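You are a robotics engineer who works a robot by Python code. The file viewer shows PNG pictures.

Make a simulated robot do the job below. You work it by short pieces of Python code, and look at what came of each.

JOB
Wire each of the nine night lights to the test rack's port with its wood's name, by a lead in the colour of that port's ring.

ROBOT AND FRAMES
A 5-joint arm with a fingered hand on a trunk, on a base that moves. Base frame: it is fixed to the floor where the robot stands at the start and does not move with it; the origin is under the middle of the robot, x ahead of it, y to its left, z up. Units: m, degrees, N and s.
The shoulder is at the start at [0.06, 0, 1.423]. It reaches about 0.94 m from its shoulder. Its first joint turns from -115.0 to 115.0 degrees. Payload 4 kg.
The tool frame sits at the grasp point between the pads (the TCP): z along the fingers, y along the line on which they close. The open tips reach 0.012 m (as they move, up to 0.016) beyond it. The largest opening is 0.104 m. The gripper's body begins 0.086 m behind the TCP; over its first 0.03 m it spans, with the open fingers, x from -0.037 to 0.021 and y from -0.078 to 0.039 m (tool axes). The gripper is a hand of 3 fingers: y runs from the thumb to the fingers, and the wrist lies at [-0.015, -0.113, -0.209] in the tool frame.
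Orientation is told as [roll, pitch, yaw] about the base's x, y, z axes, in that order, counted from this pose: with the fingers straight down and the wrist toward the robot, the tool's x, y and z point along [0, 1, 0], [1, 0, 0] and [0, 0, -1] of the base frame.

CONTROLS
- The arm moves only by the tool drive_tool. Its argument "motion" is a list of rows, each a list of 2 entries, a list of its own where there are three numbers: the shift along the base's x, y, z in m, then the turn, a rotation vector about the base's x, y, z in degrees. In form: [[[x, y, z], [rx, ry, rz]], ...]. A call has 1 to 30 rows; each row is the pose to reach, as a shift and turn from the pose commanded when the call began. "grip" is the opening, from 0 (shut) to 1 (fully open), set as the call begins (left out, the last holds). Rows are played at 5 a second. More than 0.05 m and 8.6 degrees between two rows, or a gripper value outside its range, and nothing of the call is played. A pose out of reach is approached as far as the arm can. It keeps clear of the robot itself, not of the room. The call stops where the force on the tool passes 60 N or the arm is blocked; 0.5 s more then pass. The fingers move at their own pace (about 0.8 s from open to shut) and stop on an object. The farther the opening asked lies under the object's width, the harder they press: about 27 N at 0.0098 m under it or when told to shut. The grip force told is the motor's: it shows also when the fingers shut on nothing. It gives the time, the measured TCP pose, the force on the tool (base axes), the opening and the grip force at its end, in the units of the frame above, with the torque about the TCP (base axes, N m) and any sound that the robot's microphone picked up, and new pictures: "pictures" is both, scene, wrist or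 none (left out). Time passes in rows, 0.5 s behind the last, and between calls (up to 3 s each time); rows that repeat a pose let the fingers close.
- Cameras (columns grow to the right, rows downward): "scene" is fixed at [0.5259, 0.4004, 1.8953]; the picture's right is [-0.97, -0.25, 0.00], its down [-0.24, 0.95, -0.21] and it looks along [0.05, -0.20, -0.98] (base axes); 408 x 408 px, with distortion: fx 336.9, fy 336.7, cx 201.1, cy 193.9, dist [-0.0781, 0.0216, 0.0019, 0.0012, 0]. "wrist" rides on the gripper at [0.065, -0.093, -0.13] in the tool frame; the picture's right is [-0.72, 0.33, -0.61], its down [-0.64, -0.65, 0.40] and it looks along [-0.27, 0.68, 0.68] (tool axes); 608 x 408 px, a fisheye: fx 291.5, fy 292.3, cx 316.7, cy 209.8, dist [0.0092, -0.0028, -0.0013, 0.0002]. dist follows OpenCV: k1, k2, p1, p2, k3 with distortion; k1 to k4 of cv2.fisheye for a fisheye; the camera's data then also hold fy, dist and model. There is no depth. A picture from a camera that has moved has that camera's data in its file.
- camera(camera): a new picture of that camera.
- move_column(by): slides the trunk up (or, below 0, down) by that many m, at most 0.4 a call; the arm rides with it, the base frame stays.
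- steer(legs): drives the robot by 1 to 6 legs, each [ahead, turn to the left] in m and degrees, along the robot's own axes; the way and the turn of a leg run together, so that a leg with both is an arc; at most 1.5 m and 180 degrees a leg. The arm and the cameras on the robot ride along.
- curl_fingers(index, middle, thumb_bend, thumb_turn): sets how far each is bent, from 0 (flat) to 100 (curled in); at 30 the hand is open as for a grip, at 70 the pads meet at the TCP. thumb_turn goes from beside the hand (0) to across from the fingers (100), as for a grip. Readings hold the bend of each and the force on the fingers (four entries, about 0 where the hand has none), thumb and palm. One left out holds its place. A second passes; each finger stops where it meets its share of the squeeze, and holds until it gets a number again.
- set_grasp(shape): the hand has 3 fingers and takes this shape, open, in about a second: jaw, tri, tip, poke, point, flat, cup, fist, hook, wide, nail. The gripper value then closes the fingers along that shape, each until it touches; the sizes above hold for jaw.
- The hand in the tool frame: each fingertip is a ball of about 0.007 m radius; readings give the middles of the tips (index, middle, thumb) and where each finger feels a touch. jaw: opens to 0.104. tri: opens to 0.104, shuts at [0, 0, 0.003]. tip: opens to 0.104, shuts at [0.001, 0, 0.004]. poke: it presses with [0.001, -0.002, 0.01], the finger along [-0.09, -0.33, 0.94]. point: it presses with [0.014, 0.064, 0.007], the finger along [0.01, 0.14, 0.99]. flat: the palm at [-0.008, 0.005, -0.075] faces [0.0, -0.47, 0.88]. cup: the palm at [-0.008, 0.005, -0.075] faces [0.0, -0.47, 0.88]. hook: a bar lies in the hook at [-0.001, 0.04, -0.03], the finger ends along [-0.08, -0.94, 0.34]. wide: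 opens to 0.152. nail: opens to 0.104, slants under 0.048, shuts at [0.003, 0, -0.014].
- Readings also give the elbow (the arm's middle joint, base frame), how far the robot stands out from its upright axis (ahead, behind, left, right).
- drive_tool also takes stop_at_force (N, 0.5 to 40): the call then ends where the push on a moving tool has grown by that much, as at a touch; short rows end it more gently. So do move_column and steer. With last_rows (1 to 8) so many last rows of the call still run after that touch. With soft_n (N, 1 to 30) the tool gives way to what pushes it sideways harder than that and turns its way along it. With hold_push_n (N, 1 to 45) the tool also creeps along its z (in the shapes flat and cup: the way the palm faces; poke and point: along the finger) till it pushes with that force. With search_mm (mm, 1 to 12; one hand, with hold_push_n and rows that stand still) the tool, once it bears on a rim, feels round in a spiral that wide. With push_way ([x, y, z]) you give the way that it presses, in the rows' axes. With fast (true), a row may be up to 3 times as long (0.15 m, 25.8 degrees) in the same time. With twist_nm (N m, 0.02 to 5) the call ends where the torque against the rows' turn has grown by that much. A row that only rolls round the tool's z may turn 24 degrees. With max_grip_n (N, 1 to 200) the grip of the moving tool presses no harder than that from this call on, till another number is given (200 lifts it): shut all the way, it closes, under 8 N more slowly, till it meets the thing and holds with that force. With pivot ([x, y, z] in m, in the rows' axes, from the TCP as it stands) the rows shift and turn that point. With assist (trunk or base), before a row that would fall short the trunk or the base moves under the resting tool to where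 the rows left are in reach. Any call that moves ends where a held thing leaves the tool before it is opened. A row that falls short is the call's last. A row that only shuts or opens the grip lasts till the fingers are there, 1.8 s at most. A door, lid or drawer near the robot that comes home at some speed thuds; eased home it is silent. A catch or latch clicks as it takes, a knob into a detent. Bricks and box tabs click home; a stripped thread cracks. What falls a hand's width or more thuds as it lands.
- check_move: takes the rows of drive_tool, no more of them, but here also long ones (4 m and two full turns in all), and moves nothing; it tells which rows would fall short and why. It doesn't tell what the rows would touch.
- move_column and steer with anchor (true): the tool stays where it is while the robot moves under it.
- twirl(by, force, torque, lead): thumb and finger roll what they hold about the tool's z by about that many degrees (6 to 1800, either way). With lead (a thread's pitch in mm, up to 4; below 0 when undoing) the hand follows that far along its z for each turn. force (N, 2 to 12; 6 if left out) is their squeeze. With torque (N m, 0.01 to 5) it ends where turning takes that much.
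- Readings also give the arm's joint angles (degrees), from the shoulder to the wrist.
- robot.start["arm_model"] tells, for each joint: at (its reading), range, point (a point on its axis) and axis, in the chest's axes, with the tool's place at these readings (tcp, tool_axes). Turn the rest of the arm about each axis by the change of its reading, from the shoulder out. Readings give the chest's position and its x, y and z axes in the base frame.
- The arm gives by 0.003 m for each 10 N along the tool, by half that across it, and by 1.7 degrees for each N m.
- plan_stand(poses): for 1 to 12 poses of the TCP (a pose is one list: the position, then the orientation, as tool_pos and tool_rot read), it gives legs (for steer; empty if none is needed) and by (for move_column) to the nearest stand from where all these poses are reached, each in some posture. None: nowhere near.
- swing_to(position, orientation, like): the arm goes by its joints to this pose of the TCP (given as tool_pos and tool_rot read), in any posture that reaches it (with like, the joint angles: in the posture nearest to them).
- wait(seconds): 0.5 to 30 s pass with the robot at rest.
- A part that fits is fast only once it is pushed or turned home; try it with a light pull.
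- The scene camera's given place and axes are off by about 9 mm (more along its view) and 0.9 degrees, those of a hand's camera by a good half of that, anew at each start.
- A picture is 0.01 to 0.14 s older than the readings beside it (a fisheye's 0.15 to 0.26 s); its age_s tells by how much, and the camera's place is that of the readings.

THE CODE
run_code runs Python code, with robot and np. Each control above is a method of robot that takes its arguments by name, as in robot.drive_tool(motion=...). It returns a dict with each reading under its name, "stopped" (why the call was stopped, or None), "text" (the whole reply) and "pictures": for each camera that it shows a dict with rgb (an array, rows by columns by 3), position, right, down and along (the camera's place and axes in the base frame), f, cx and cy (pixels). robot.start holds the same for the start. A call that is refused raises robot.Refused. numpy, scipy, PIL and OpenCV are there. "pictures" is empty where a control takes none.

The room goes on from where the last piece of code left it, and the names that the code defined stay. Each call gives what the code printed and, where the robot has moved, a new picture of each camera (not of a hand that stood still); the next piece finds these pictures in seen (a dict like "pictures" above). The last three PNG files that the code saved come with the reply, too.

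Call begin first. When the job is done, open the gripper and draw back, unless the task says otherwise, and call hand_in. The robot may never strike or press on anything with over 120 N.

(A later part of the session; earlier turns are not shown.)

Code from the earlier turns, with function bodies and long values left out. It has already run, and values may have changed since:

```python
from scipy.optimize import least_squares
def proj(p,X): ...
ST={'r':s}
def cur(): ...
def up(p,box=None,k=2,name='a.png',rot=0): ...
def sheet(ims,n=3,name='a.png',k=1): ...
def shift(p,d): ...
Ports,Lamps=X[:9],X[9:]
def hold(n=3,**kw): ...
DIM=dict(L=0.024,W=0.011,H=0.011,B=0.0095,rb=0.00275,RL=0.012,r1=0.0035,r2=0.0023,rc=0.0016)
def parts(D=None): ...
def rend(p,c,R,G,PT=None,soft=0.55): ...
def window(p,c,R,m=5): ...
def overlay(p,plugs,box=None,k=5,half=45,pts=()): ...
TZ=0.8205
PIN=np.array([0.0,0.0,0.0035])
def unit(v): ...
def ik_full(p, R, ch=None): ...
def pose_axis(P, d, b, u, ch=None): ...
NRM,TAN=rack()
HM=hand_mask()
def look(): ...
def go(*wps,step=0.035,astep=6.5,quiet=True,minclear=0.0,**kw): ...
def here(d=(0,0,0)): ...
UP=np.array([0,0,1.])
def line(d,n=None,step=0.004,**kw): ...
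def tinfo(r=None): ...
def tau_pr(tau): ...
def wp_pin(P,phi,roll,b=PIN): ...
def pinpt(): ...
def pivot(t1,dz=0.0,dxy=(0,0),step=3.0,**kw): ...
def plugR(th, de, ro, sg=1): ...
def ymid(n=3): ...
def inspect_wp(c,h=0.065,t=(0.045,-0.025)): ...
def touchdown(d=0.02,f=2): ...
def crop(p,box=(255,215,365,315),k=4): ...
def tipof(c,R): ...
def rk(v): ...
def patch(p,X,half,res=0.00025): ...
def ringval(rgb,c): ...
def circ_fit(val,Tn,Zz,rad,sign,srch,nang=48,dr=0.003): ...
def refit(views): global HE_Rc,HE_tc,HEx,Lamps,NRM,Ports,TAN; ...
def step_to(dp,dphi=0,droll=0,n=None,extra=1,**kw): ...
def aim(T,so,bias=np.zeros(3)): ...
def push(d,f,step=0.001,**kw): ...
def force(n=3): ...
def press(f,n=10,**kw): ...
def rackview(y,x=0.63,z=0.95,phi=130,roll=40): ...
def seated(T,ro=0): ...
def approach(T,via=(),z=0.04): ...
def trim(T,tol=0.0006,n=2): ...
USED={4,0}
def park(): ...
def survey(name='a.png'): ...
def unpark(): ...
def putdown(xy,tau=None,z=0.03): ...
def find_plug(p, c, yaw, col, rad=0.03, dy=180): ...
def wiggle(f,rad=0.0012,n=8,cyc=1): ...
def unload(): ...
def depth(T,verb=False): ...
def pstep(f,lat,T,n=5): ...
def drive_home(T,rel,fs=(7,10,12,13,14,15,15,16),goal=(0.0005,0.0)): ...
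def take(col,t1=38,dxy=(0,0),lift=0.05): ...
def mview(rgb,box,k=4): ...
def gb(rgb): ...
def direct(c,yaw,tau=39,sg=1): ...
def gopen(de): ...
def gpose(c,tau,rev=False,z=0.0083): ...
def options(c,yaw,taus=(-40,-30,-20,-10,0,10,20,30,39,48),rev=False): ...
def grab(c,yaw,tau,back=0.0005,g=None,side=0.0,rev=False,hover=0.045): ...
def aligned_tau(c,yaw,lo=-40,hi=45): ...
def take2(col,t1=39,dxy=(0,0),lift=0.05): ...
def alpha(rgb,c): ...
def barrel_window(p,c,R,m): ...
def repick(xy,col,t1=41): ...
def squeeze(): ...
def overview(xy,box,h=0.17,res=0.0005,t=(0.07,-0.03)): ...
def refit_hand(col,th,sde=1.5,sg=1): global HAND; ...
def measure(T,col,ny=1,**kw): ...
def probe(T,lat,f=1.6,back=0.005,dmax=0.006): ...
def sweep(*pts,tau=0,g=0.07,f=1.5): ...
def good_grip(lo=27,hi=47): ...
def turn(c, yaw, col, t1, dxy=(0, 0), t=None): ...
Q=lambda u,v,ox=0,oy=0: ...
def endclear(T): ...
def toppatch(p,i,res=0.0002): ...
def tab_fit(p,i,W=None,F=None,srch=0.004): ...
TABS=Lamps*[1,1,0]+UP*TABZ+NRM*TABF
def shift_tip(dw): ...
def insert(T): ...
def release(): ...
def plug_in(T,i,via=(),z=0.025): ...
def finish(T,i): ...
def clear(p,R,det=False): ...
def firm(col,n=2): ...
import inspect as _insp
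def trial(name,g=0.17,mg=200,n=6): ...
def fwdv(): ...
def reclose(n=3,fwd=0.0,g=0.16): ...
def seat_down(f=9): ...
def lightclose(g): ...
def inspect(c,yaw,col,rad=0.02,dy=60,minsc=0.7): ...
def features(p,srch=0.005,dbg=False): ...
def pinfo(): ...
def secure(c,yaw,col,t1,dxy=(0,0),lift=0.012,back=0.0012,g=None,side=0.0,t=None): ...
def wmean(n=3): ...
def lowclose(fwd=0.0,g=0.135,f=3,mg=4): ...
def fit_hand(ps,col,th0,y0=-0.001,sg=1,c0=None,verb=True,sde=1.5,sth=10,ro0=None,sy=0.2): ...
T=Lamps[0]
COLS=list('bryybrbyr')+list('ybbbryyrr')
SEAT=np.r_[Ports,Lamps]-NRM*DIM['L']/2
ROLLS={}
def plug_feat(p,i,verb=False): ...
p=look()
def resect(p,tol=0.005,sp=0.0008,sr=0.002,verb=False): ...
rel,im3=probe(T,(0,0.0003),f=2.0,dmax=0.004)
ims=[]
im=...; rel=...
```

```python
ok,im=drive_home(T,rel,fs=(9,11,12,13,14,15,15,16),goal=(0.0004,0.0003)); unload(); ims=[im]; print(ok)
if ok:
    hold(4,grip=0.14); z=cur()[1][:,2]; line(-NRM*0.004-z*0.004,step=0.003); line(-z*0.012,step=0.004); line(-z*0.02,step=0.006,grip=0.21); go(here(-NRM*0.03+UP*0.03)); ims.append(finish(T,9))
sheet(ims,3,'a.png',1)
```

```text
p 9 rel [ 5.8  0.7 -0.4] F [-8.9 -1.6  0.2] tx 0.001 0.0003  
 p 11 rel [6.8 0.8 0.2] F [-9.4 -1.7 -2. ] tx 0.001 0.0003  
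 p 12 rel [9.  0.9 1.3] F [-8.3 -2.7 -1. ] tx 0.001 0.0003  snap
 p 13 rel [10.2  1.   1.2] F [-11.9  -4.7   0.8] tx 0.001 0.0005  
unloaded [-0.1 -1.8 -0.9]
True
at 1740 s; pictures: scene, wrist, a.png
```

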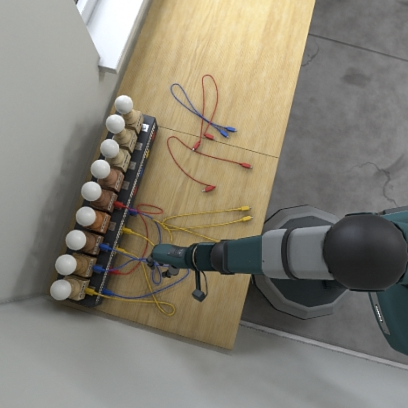

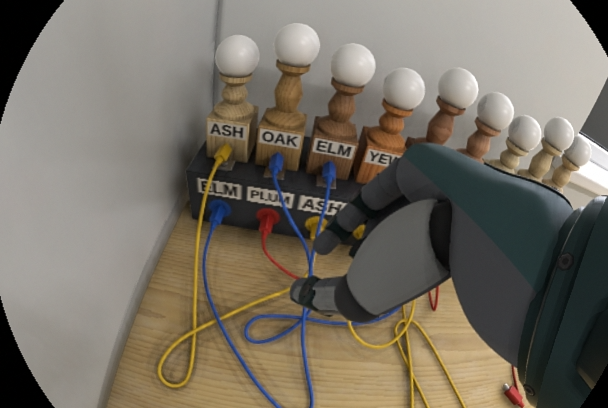

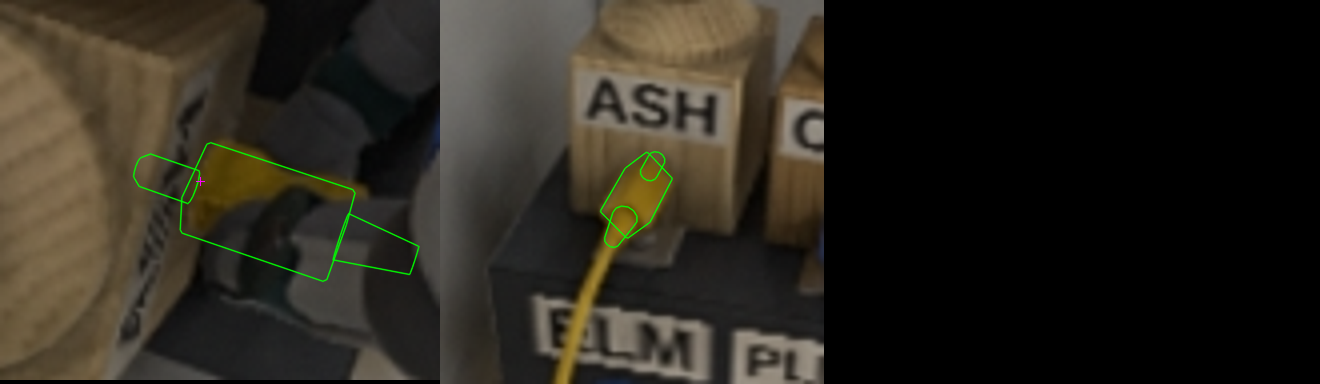

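```python
img,pr=overview(np.array([0.56,0.10,0]),(0.40,0.78,-0.10,0.30),h=0.15,res=0.0005); up(img,None,1,'b.png')
for th in (22,30,38,45):
    R_=plugR(th,0,0); c_=PIN+R_[:,0]*0.002+R_[:,2]*0.002
    for nm,T_ in (('P5',Ports[5]),('P6',Ports[6]),('P7',Ports[7]),('P8',Ports[8]),('L3',Lamps[3]),('L5',Lamps[5]),('L6',Lamps[6]),('L7',Lamps[7]),('L8',Lamps[8])):
        try:
            po=pose_axis(T_+NRM*0.0095,NRM,tipof(c_,R_),R_[:,0]); print(th,nm,ik_full(*po).round(),{k:v[0] for k,v in clear(*po,True).items() if v[0]<0.02})
        except Exception as e: print(th,nm,'fail',e)
```

```text
22 P5 [30. 77. 59. 27. 98.] {'table': 0.0196, 'rack': 0.0106, 'bulbs': 0.0153}
22 P6 [36. 78. 56. 28. 93.] {'rack': 0.0106, 'bulbs': 0.0159}
22 P7 [41. 81. 50. 31. 87.] {'rack': 0.0106, 'bulbs': 0.0135}
22 P8 [46. 85. 40. 36. 82.] {'rack': 0.0106, 'bulbs': 0.013}
22 L3 [ 20.  74.  52.  37. 109.] {'rack': 0.0048, 'lamps': 0.0105, 'plugs': 0.0019}
22 L5 [30. 73. 53. 37. 98.] {'rack': 0.0062, 'lamps': 0.0105}
22 L6 [35. 75. 49. 38. 93.] {'rack': 0.0069, 'lamps': 0.0105}
22 L7 [40. 78. 42. 42. 88.] {'rack': 0.0077, 'lamps': 0.0105}
22 L8 [45. 85. 28. 48. 83.] {'rack': 0.0084, 'lamps': 0.0105}
30 P5 [ 30.  74.  67.  15. 104.] {'table': 0.0184, 'rack': 0.012}
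30 P6 [35. 75. 65. 16. 98.] {'table': 0.0195, 'rack': 0.012}
30 P7 [41. 77. 60. 18. 92.] {'rack': 0.012}
30 P8 [46. 81. 53. 21. 87.] {'rack': 0.012}
30 L3 [ 20.  70.  62.  24. 115.] {'rack': 0.0031, 'lamps': 0.0119, 'plugs': 0.0021}
30 L5 [ 30.  70.  63.  24. 104.] {'rack': 0.0051, 'lamps': 0.0119}
30 L6 [35. 71. 60. 25. 98.] {'rack': 0.0061, 'lamps': 0.0119}
30 L7 [40. 73. 55. 28. 93.] {'rack': 0.007, 'lamps': 0.0119}
30 L8 [45. 77. 47. 31. 88.] {'rack': 0.0081, 'lamps': 0.0119}
38 P5 [ 30.  74.  73.   4. 110.] {'table': 0.0168, 'rack': 0.0133}
38 P6 [ 35.  74.  71.   5. 103.] {'table': 0.0181, 'rack': 0.0133}
38 P7 [41. 76. 67.  6. 97.] {'table': 0.0195, 'rack': 0.0133}
38 P8 [45. 78. 61.  9. 92.] {'rack': 0.0133}
38 L3 [ 19.  68.  69.  13. 122.] {'rack': 0.001, 'lamps': 0.0133, 'plugs': 0.0038}
38 L5 [ 30.  68.  70.  13. 110.] {'rack': 0.0034, 'lamps': 0.0133}
38 L6 [ 35.  69.  68.  14. 104.] {'rack': 0.0047, 'lamps': 0.0133}
38 L7 [40. 71. 64. 15. 98.] {'rack': 0.006, 'lamps': 0.0133}
38 L8 [45. 73. 57. 18. 93.] {'rack': 0.0073, 'lamps': 0.0133}
45 P5 [ 30.  74.  77.  -5. 115.] {'table': 0.015, 'rack': 0.0144}
45 P6 [ 35.  74.  75.  -4. 109.] {'table': 0.0166, 'rack': 0.0144}
45 P7 [ 40.  76.  71.  -3. 102.] {'table': 0.0182, 'rack': 0.0144}
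45 P8 [45. 78. 66. -1. 96.] {'table': 0.0198, 'rack': 0.0144}
45 L3 [ 19.  68.  74.   4. 128.] {'rack': -0.0012, 'lamps': 0.0143, 'plugs': 0.0071}
45 L5 [ 30.  67.  75.   4. 116.] {'rack': 0.0016, 'lamps': 0.0143}
45 L6 [ 35.  68.  73.   5. 109.] {'rack': 0.0031, 'lamps': 0.0143}
45 L7 [ 40.  69.  69.   6. 103.] {'rack': 0.0046, 'lamps': 0.0143}
45 L8 [44. 72. 64.  8. 97.] {'rack': 0.0062, 'lamps': 0.0143}
at 1744 s; pictures: scene, wrist, b.png
```

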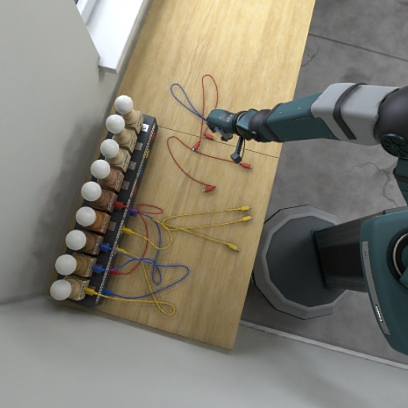

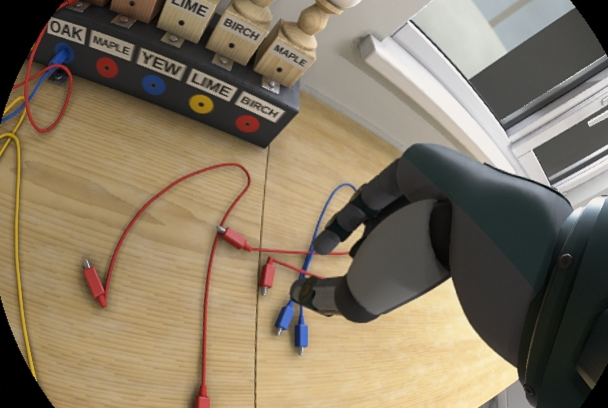

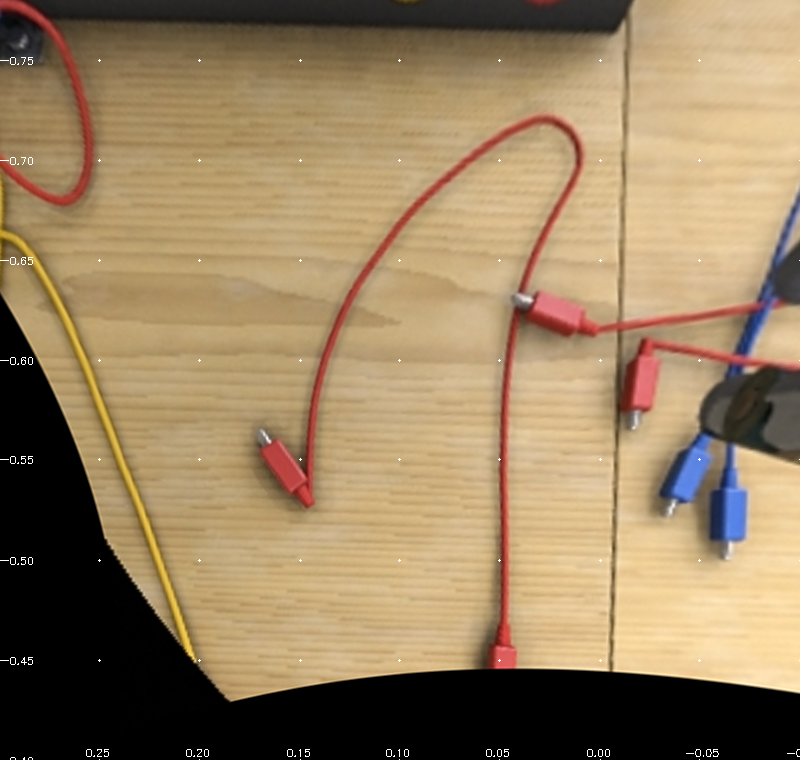

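```python
sweep((0.603,0.160),(0.590,0.115)); hold(2,grip=0.2)
c,yaw,p=inspect(np.array([0.548,0.15,0]),45,'r',0.03,60); print(options(c,yaw)); up(p,None,1.5,'a.png')
```

```text
sweep h 9.1
plug [0.542  0.1571 0.8257] 25.3 d-psi 39 score 0.92 rms 0.23
[(-40, -94, np.True_, 0.009), (-30, -87, np.True_, 0.01), (-20, -76, np.True_, 0.011), (-10, -64, np.True_, 0.012), (0, -50, np.True_, 0.012), (10, -36, np.True_, 0.012), (20, -23, np.True_, 0.011), (30, -14, np.True_, 0.01), (39, -7, np.True_, 0.009), (48, -2, np.True_, 0.008)]
at 1755 s; pictures: scene, wrist, a.png
```

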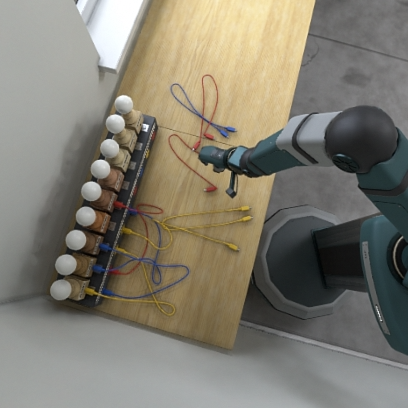

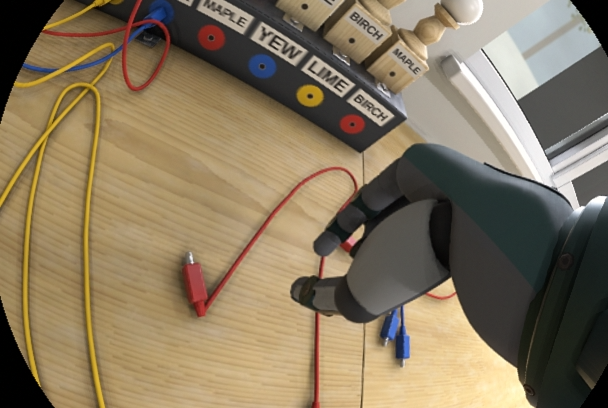

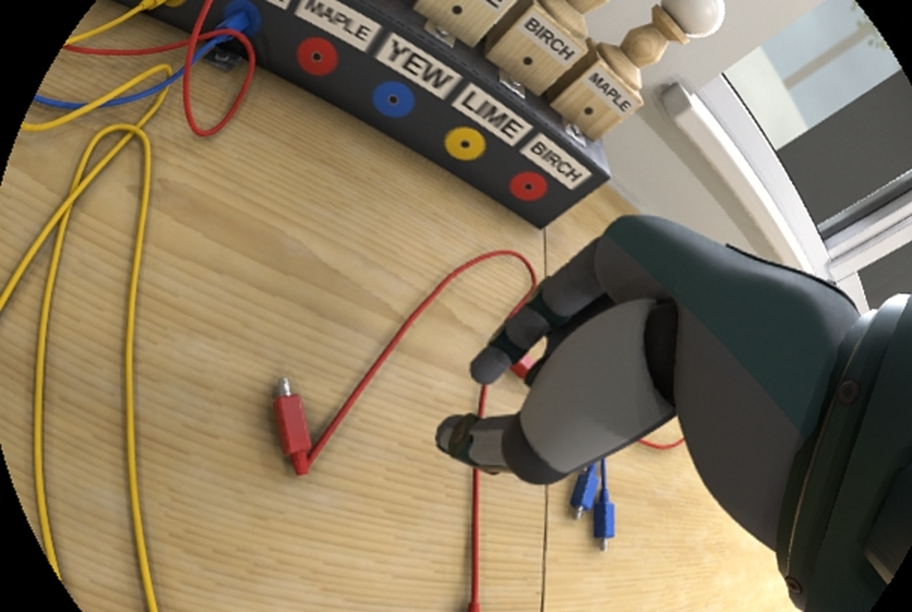

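```python
ims=secure(c,yaw,'r',34,t=34,back=0.0015,g=0.19); print(wmean()); endclear(Ports[5]); sheet(ims,3,'a.png',1)
```

```text
tau 34 askew -10 touch h 8.2 xy err [-0.6 -2.7] True
light 0.0047 3.2 4.4
in hand th,de,ro [33.4  6.5 -1. ] tip [19.1  3.  16.1] pinch fwd/up [-1.3 -0. ] rms 0.238 barrel
  w 0.0056 gf 11.8 ff [12.9, 0.1, 0.0, 0.1, 14.6, 0.0] tips [0.0009, 0.0122, 0.0041] [0.0003, -0.0078, 0.0032] touch [[0.0015, 0.008, 0.0041], None, [-0.0015, -0.005, 0.0048]] F [-1.2, 0.8, 1.7] pos [0.5384, 0.1526, 0.8317]
in hand th,de,ro [36.3  4.6 -0. ] tip [17.2  3.7 19.5] pinch fwd/up [-1.8 -2.7] rms 0.122 barrel
gf 12.2
(np.float64(21.9), 0.0046)
[ 30.  73.  74.   1. 104.] {'table': (0.0196, 0), 'rack': (0.0111, 0), 'lamps': (0.0538, 5), 'bulbs': (0.0633, 13), 'wall': (0.3697, 12), 'plugs': (0.0467, 5)}
at 1772 s; pictures: scene, wrist, a.png
```

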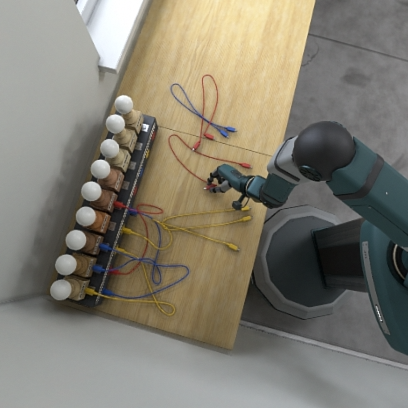

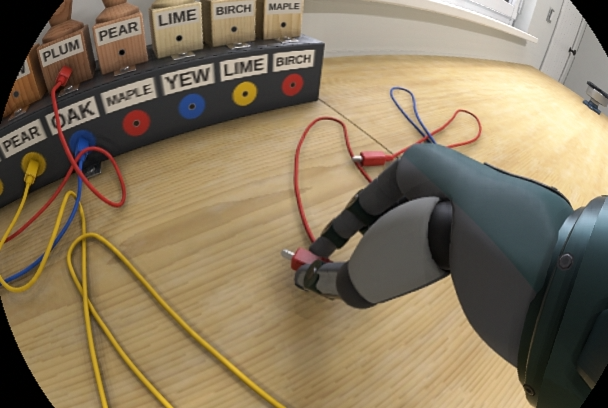

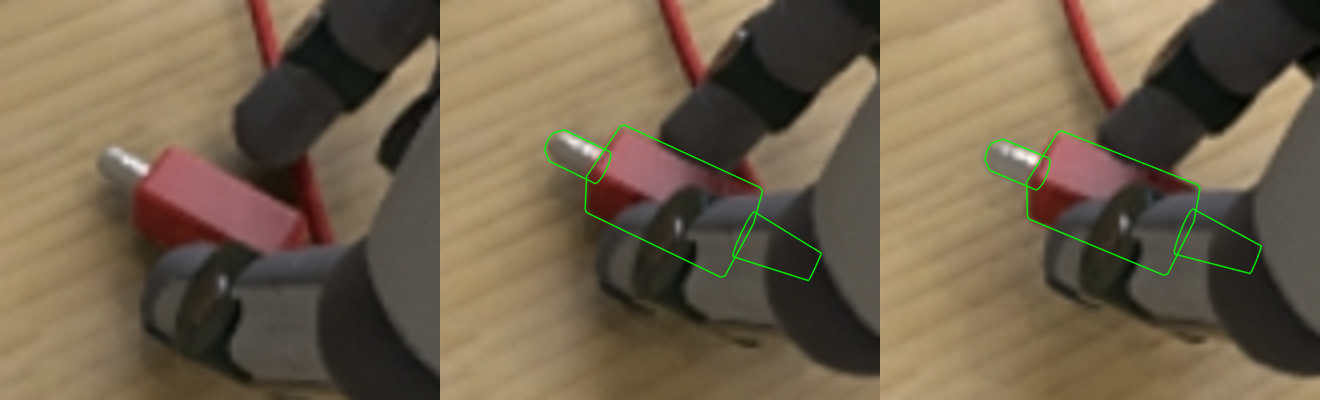

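```python
touchdown(0.02,1.5); hold(3,grip=0.16,max_grip_n=200); y=cur()[1][:,1]; line(y*0.0012+UP*0.001); touchdown(0.004,1.5); line(UP*0.0003); ims=[crop(look())]
hold(8,grip=0.0,max_grip_n=6); tinfo(); hold(5,grip=0.0,max_grip_n=200); tinfo(); line(UP*0.012,step=0.004); ims.append(refit_hand('r',34)); print(wmean()); sheet(ims,3,'a.png',1)
```

```text
w 0.0074 gf 6.1 ff [5.8, 0.0, 0.0, 0.1, 5.7, 0.1] tips [0.0009, 0.0105, 0.0045] [-0.0001, -0.0121, 0.0025] touch [[0.0019, 0.007, 0.0036], None, [0.0003, -0.0062, 0.003]] F [0.2, 1.5, -0.2] pos [0.539, 0.1515, 0.8345]
  w 0.0062 gf 26.5 ff [24.5, 0.0, 0.1, 0.0, 24.5, 0.0] tips [0.0009, 0.0105, 0.0045] [-0.0005, -0.0108, 0.003] touch [[0.0001, 0.0063, 0.0038], None, [-0.0003, -0.006, 0.0028]] F [-0.3, 0.3, 0.1] pos [0.539, 0.1515, 0.8345]
in hand th,de,ro [41.9  0.4 -0.5] tip [14.5  0.1 19.9] pinch fwd/up [ 0.  -2.5] rms 0.172 barrel
(np.float64(19.9), 0.0062)
at 1785 s; pictures: scene, wrist, a.png
```

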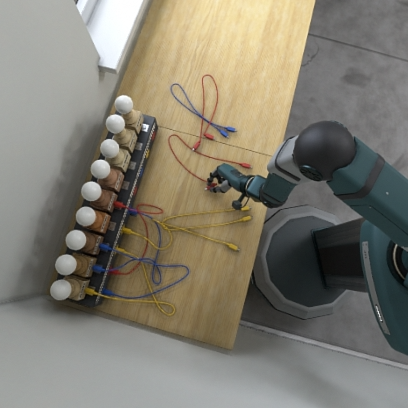

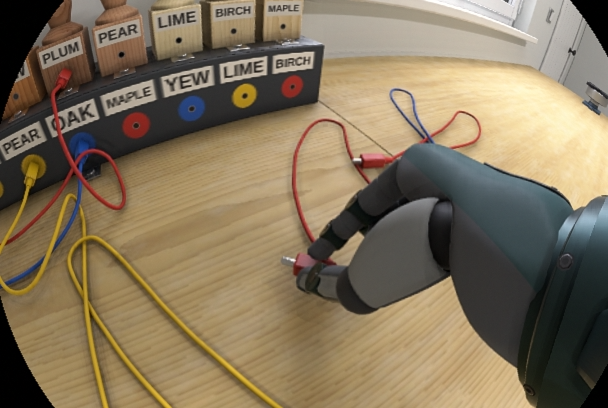

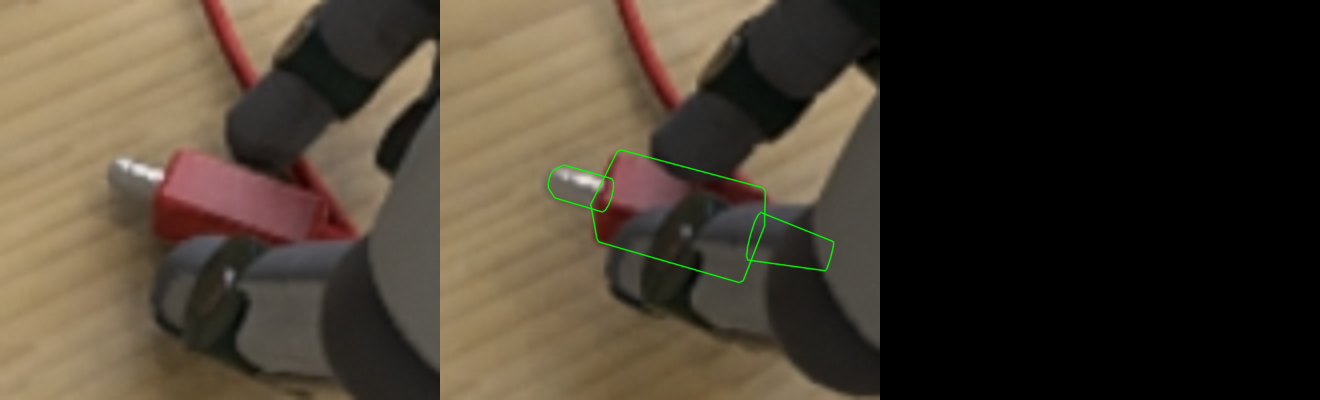

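```python
line(UP*0.035,step=0.008); i0=refit_hand('r',37); T=Ports[5]
ims=[i0]+approach(T,via=[(np.array([0.60,0.18,0.90]),138,80)],z=0.02); tinfo(); endclear(T)
sheet(ims,3,'a.png',1); up(look(),None,1.5,'b.png')
```

```text
in hand th,de,ro [38.4  1.5 -0.6] tip [16.   0.4 19.2] pinch fwd/up [-0.6 -2.4] rms 0.118 barrel
F [ 0.1 -0.1  0.1]
th,de [37.6 -0.9] tip rel [-15.4   1.7   1.2] dir [1.4 2.7] feat 9 shift 0.2
th,de [37.8 -0.5] tip rel [-4.8  0.1  0.7] dir [-0.  -0.6] feat 9 shift 2.1
  w 0.0058 gf 26.3 ff [24.9, 0.0, 0.0, 0.0, 24.7, 0.0] tips [0.0014, 0.0093, 0.0046] [0.0008, -0.0111, 0.0026] touch [[0.0015, 0.0058, 0.0044], None, [0.0009, -0.0056, 0.0033]] F [0.5, -0.9, -0.1] pos [0.7398, 0.2228, 0.8561]
[ 30.  74.  72.   5. 110.] {'table': (0.0174, 0), 'rack': (0.0123, 0), 'lamps': (0.0514, 5), 'bulbs': (0.0593, 13), 'wall': (0.3695, 12), 'plugs': (0.0485, 5)}
at 1796 s; pictures: scene, wrist, a.png, b.png
```

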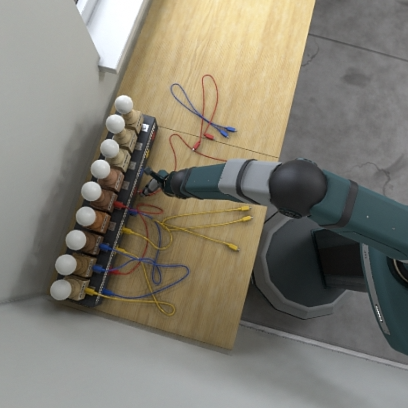

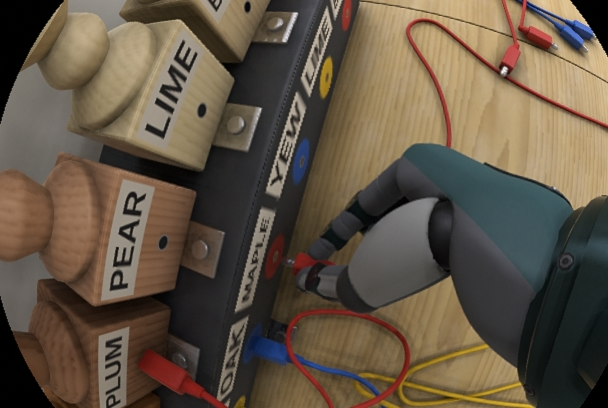

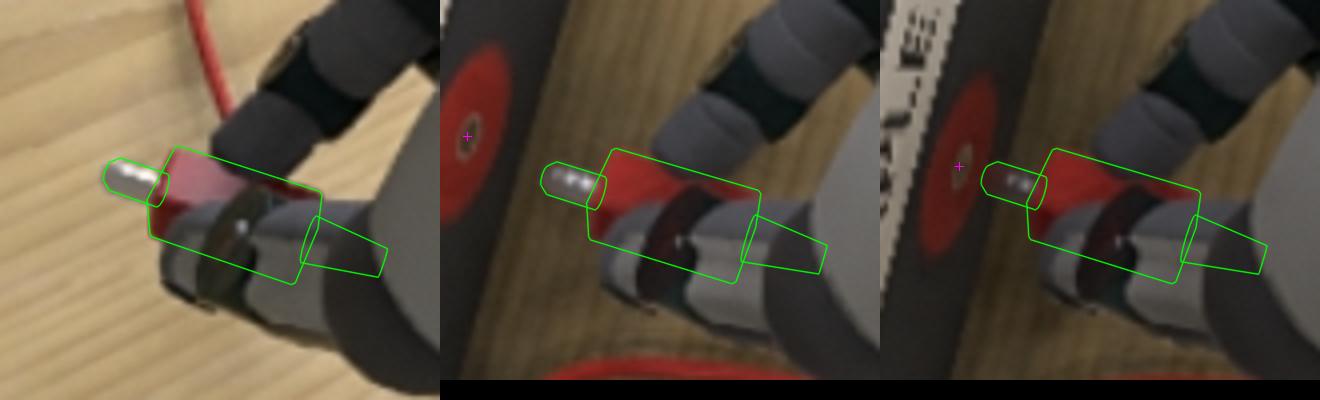

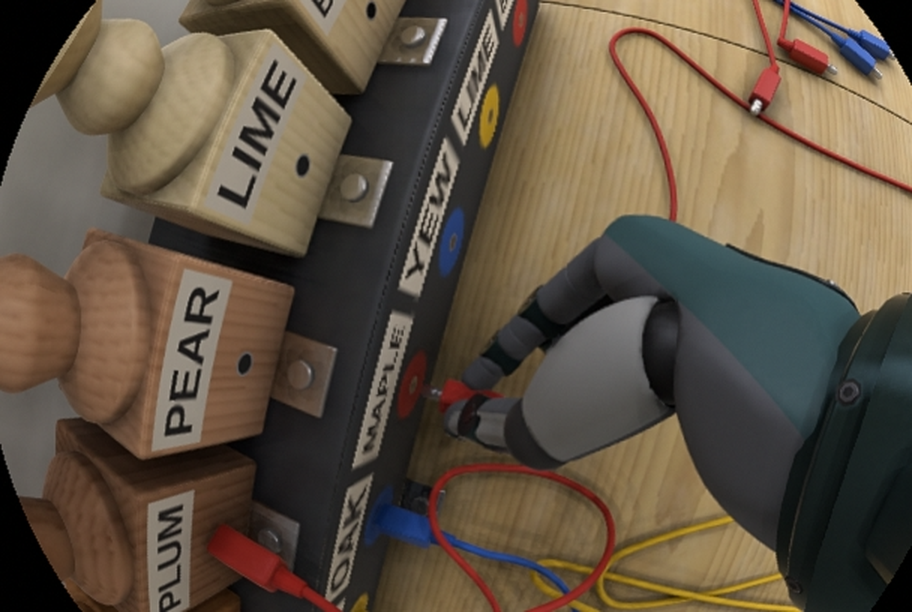

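```python
ok,ims=insert(T); print(ok)
if ok: ims.append(finish(T,5))
sheet(ims,3,'a.png',1)
```

```text
probe [0.  0.3] -> [ 1.6 -0.6  0.5] stop tips 0.0011 0.0007
 p 5 rel [2.7 0.3 0.7] F [-3.7 -2.1 -0.6] tx 0.0011 -0.0004  
 p 8 rel [4.4 0.9 0.2] F [-7.  -1.8 -1.2] tx 0.0011 -0.0004  
 p 10 rel [5.2 0.7 0.1] F [-9.  -3.3  0.8] tx 0.0011 -0.0004  
 p 12 rel [6.2 0.6 0. ] F [-12.1  -3.9   1. ] tx 0.0011 -0.0015  
 p 13 rel [6.5 0.6 0.1] F [-12.9  -3.4   1. ] tx 0.0011 0.0004  
 p 14 rel [9.8 0.7 0.6] F [-10.1  -3.4   1.5] tx 0.0011 0.0004  snap
 p 13 rel [10.3  0.4  0.8] F [-13.   -4.9   2.2] tx 0.0011 0.0004  
unloaded [-0.6 -0.1 -0.3]
True
at 1826 s; pictures: scene, wrist, a.png
```

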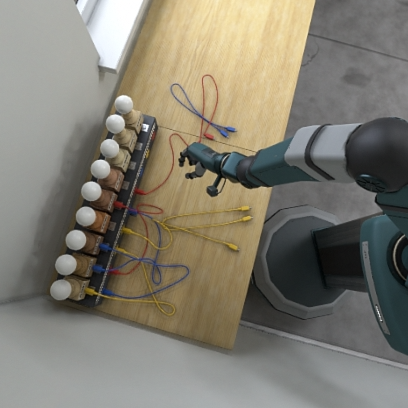

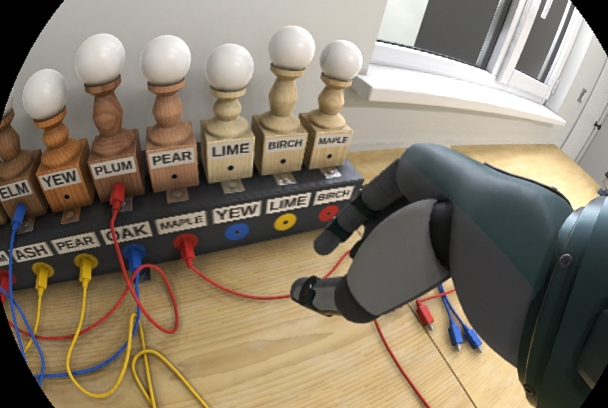

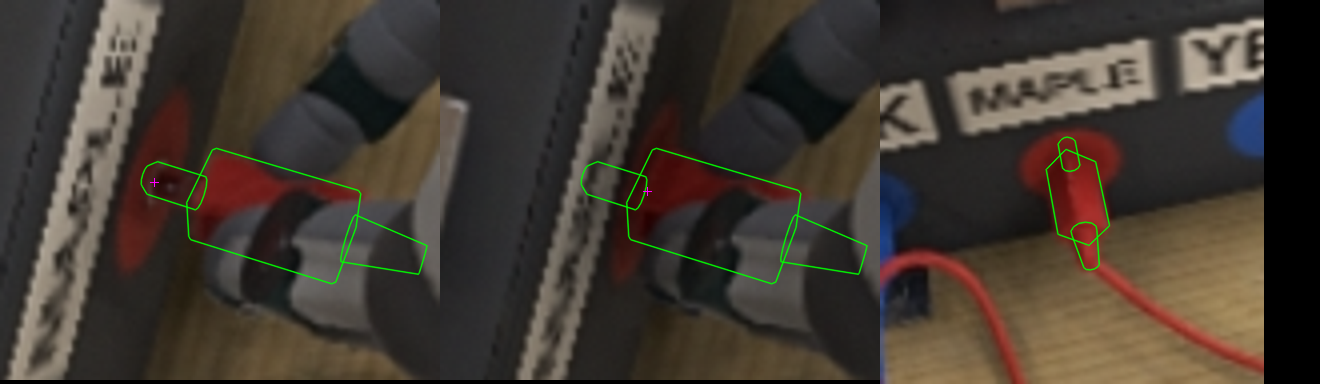

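```python
img,pr=overview(np.array([0.56,-0.05,0]),(0.40,0.80,-0.26,0.14),h=0.13,res=0.0005); up(img,None,1,'b.png'); up(pr,None,2,'a.png')
```

```text
at 1829 s; pictures: scene, wrist, b.png, a.png
```

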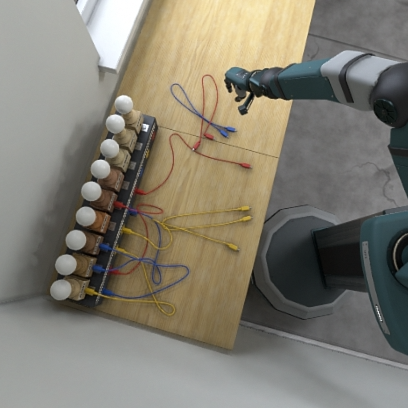

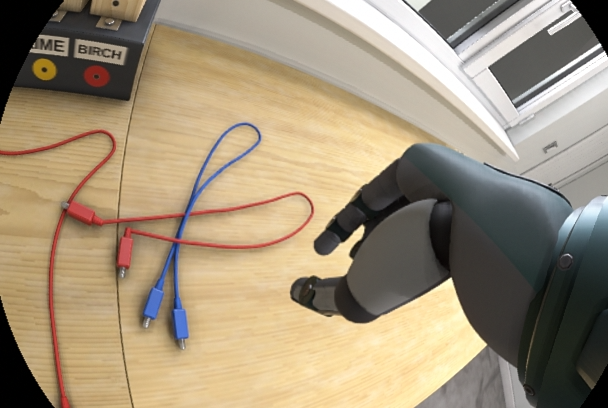

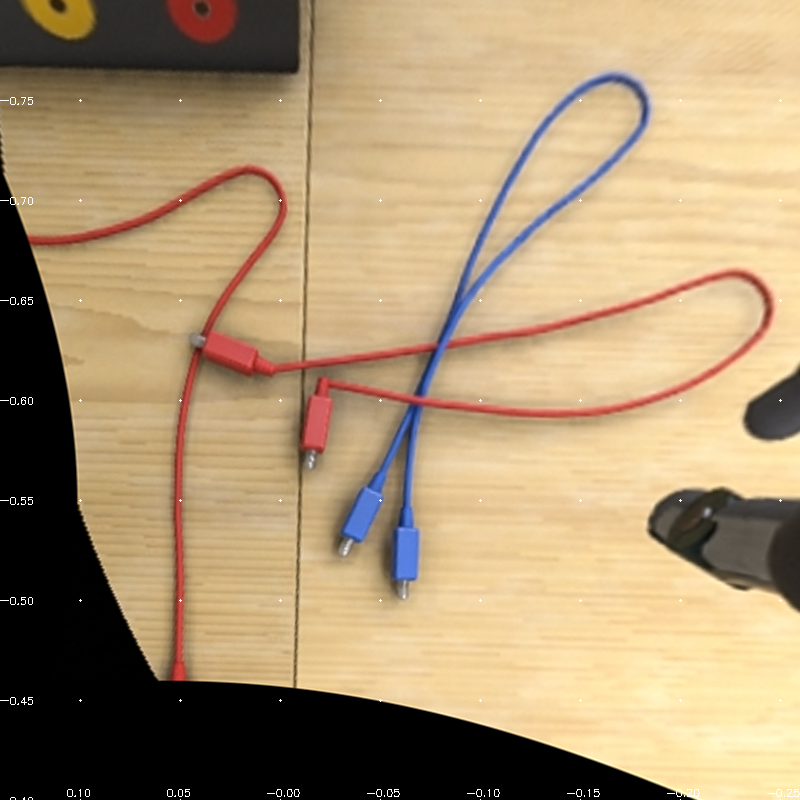

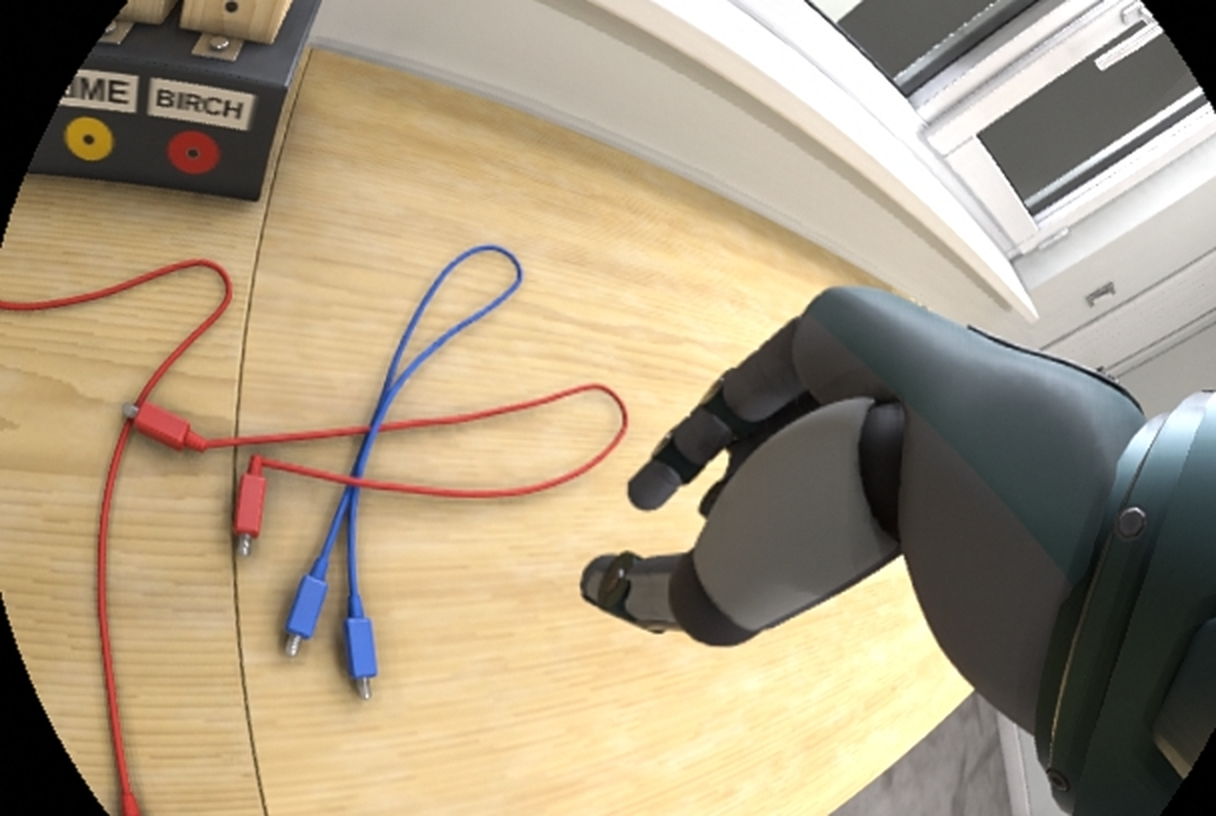

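```python
c,yaw,p=inspect(np.array([0.588,-0.018,0]),172,'r',0.01,25); print(options(c,yaw))
h=grab(c,yaw,42,back=0.0,g=0.22); ims=[crop(look())]
if h<0.0112:
    line(UP*0.0004); hold(9,grip=0.0,max_grip_n=7); tinfo(); line(UP*0.008); ims.append(crop(look())); tinfo()
sheet(ims,3,'a.png',1)
```

```text
plug [ 0.5855 -0.0185  0.8257] 169.7 d-psi 199 score 0.92 rms 0.18
[(-40, 66, np.True_, 0.009), (-30, 73, np.True_, 0.01), (-20, 83, np.True_, 0.011), (-10, 96, np.True_, 0.012), (0, 110, np.True_, 0.012), (10, 124, np.True_, 0.012), (20, 136, np.True_, 0.011), (30, 145, np.True_, 0.01), (39, 152, np.True_, 0.009), (48, 157, np.True_, 0.008)]
tau 42 askew -26 touch h 7.9 xy err [ 0.4 -0.1] True
  w 0.0097 gf 3.3 ff [2.5, 0.1, 0.0, 0.0, 2.4, 0.1] tips [0.0009, 0.011, 0.0046] [0.0004, -0.0126, 0.0031] touch [[0.0005, 0.0054, 0.0042], None, [-0.0007, -0.0065, 0.0026]] F [-0.2, -0.6, 0.0] pos [0.5821, -0.0196, 0.8321]
  w 0.0097 gf 3.0 ff [2.4, 0.0, 0.0, 0.0, 2.4, 0.0] tips [0.0009, 0.011, 0.0046] [0.0004, -0.0126, 0.0031] touch [[0.0011, 0.006, 0.0044], None, [-0.0015, -0.007, 0.002]] F [-0.1, -0.2, -0.5] pos [0.5818, -0.0185, 0.8397]
at 1842 s; pictures: scene, wrist, a.png
```

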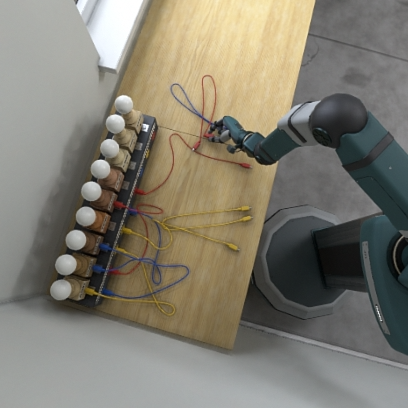

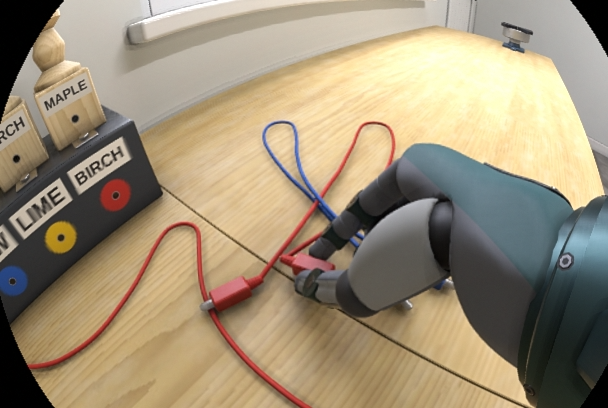

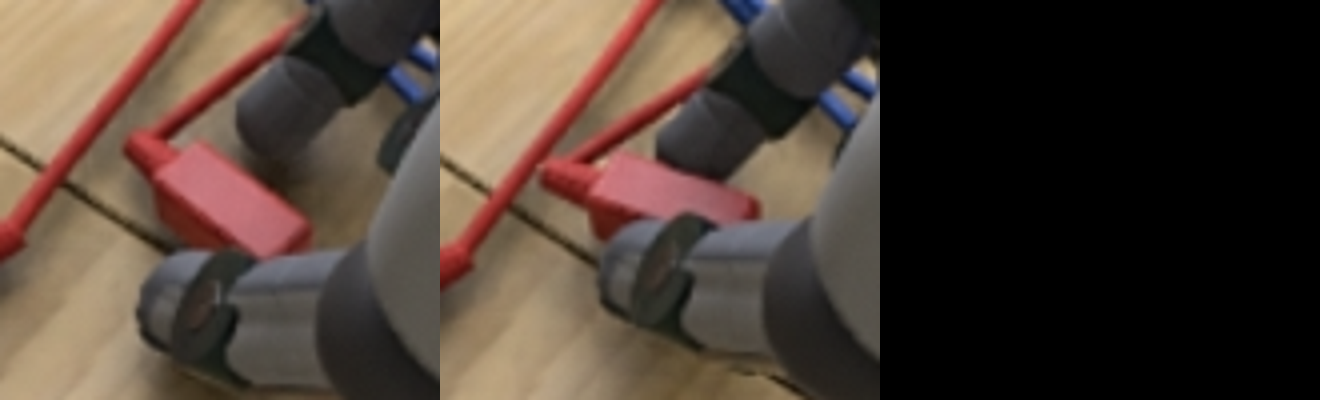

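```python
hold(3,grip=0.0,max_grip_n=14); ph,ro=tau_pr(42)
W=lambda x,y,z: wp_pin(np.array([x,y,TZ+z]),ph,ro)
go(W(0.58,-0.02,0.04),W(0.51,-0.08,0.04),W(0.47,-0.165,0.04),W(0.47,-0.17,0.02),step=0.012); tinfo(); touchdown(0.02,1.5); hold(4,grip=0.2,max_grip_n=200); line(UP*0.04,step=0.008)
img,pr=overview(np.array([0.54,-0.10,0]),(0.38,0.78,-0.30,0.10),h=0.13,res=0.0005); up(img,None,1,'b.png')
```

```text
w 0.01 gf 5.9 ff [5.3, 0.0, 0.0, 0.0, 5.4, 0.0] tips [0.0009, 0.0107, 0.0041] [-0.0006, -0.0134, 0.0027] touch [[0.0014, 0.0048, 0.0035], None, [-0.0001, -0.0074, 0.001]] F [-0.4, -0.5, 0.2] pos [0.4685, -0.1704, 0.8446]
at 1855 s; pictures: scene, wrist, b.png
```

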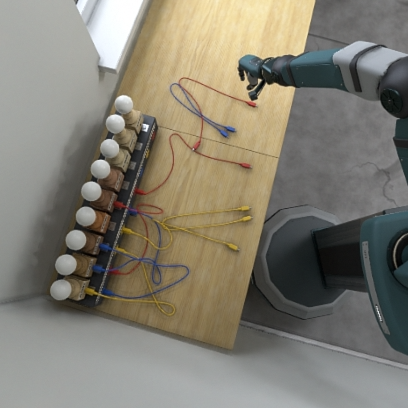

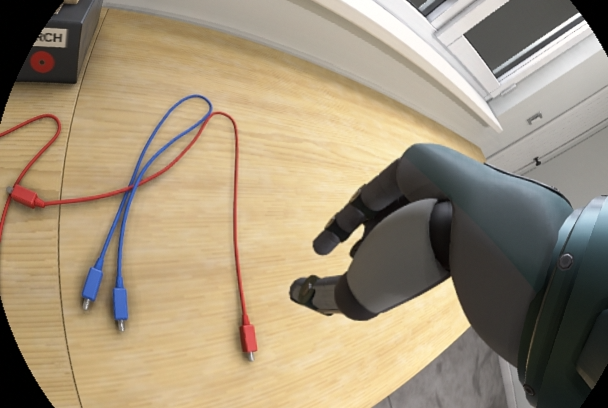

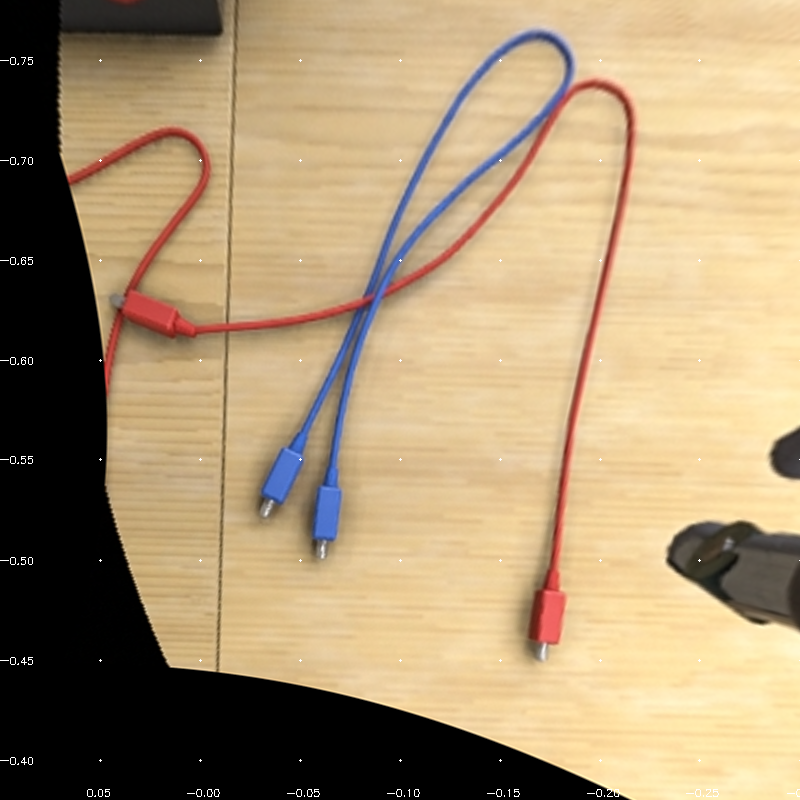

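```python
go(inspect_wp(np.array([0.61,-0.07,0]),h=0.045)); p=look(); uv=proj(p,np.array([0.63,-0.085,TZ])); print(uv)
u,v=int(uv[0]),int(uv[1]); up(p,(u-60,v-50,u+60,v+50),8,'a.png')
```

```text
[234.2626 243.8141]
at 1857 s; pictures: scene, wrist, a.png
```

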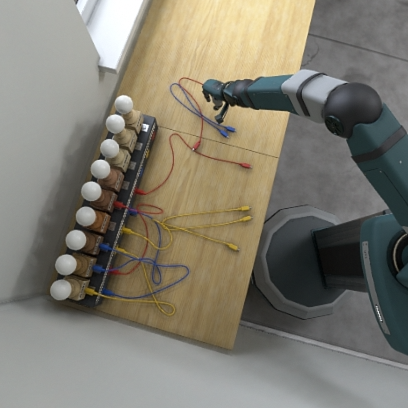

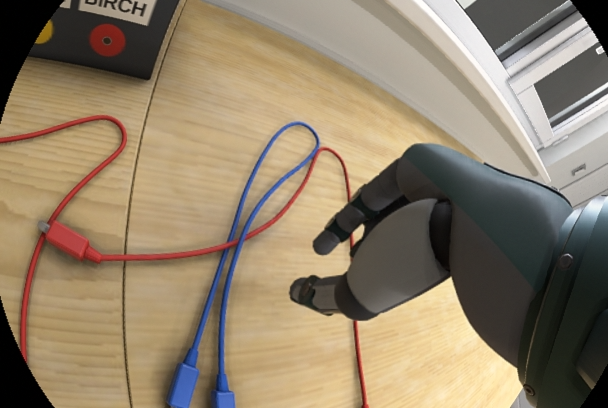

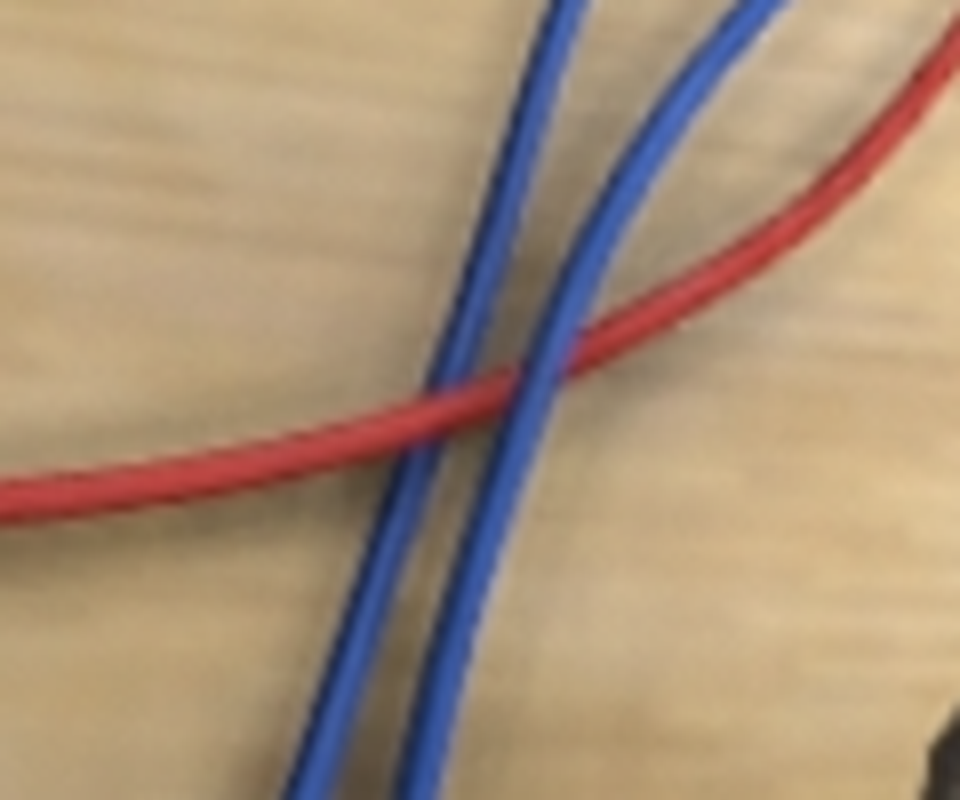

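```python
def carry(c,yaw,tau,path,tau2=None,g=None,back=0.0,mg=14,z=0.04,side=0.0):
    h=grab(c,yaw,tau,back=back,g=g,side=side); ims=[crop(look())]; assert h<0.0115
    line(UP*0.0003); hold(9,grip=0.0,max_grip_n=7); hold(3,grip=0.0,max_grip_n=mg); line(UP*0.008); ims.append(crop(look())); tinfo(); assert ST['r']['finger forces'][0]>2
    tau2=tau if tau2 is None else tau2; P=pinpt(); W=lambda xy,z,t: wp_pin(np.r_[xy[:2],TZ+z],*tau_pr(t))
    go(W(P,z,tau),*[W(q_,z,tau) for q_ in path],W(path[-1],0.02,tau),step=0.012); ims.append(crop(look())); tinfo(); touchdown(0.02,1.5)
    if abs(tau2-tau)>2: hold(2,max_grip_n=4); pivot(tau2,0.0005)
    P=pinpt(); hold(4,grip=0.24,max_grip_n=200); line(UP*0.04,step=0.008); return P,ims
c,yaw,p=inspect(np.array([0.523,-0.063,0]),176,'b',0.006,15); print(options(c,yaw))
P,ims=carry(c,yaw,42,[(0.55,0.0),(0.60,0.10),(0.615,0.15)],g=0.19); sheet(ims,3,'a.png',1)
img,pr=overview(np.array([0.60,0.04,0]),(0.42,0.82,-0.20,0.25),h=0.14,res=0.0005); up(img,None,1,'b.png')
```

```text
plug [ 0.5232 -0.0628  0.8257] 173.4 d-psi 209 score 0.98 rms 0.14
[(-40, 76, np.True_, 0.009), (-30, 84, np.True_, 0.01), (-20, 94, np.True_, 0.011), (-10, 106, np.True_, 0.012), (0, 121, np.True_, 0.012), (10, 134, np.True_, 0.012), (20, 147, np.True_, 0.011), (30, 156, np.True_, 0.01), (39, 163, np.True_, 0.009), (48, 168, np.True_, 0.008)]
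tau 42 askew -15 touch h 9.2 xy err [-2.7  0.9] True
  w 0.0096 gf 6.4 ff [4.9, 0.0, 0.0, 0.0, 4.8, 0.1] tips [0.0016, 0.0097, 0.0037] [0.0008, -0.0131, 0.0024] touch [[0.0009, 0.0047, 0.0037], None, [0.0002, -0.0069, 0.0026]] F [-0.8, 0.1, 0.5] pos [0.5185, -0.0626, 0.841]
  w 0.0104 gf 6.0 ff [5.5, 0.0, 0.0, 0.0, 5.4, 0.1] tips [0.0016, 0.0097, 0.0037] [-0.0001, -0.0133, 0.0023] touch [[0.0015, 0.0053, 0.0045], None, [-0.0001, -0.0073, 0.0015]] F [-0.3, 0.5, -0.3] pos [0.6135, 0.1486, 0.8419]
at 1885 s; pictures: scene, wrist, a.png, b.png
```

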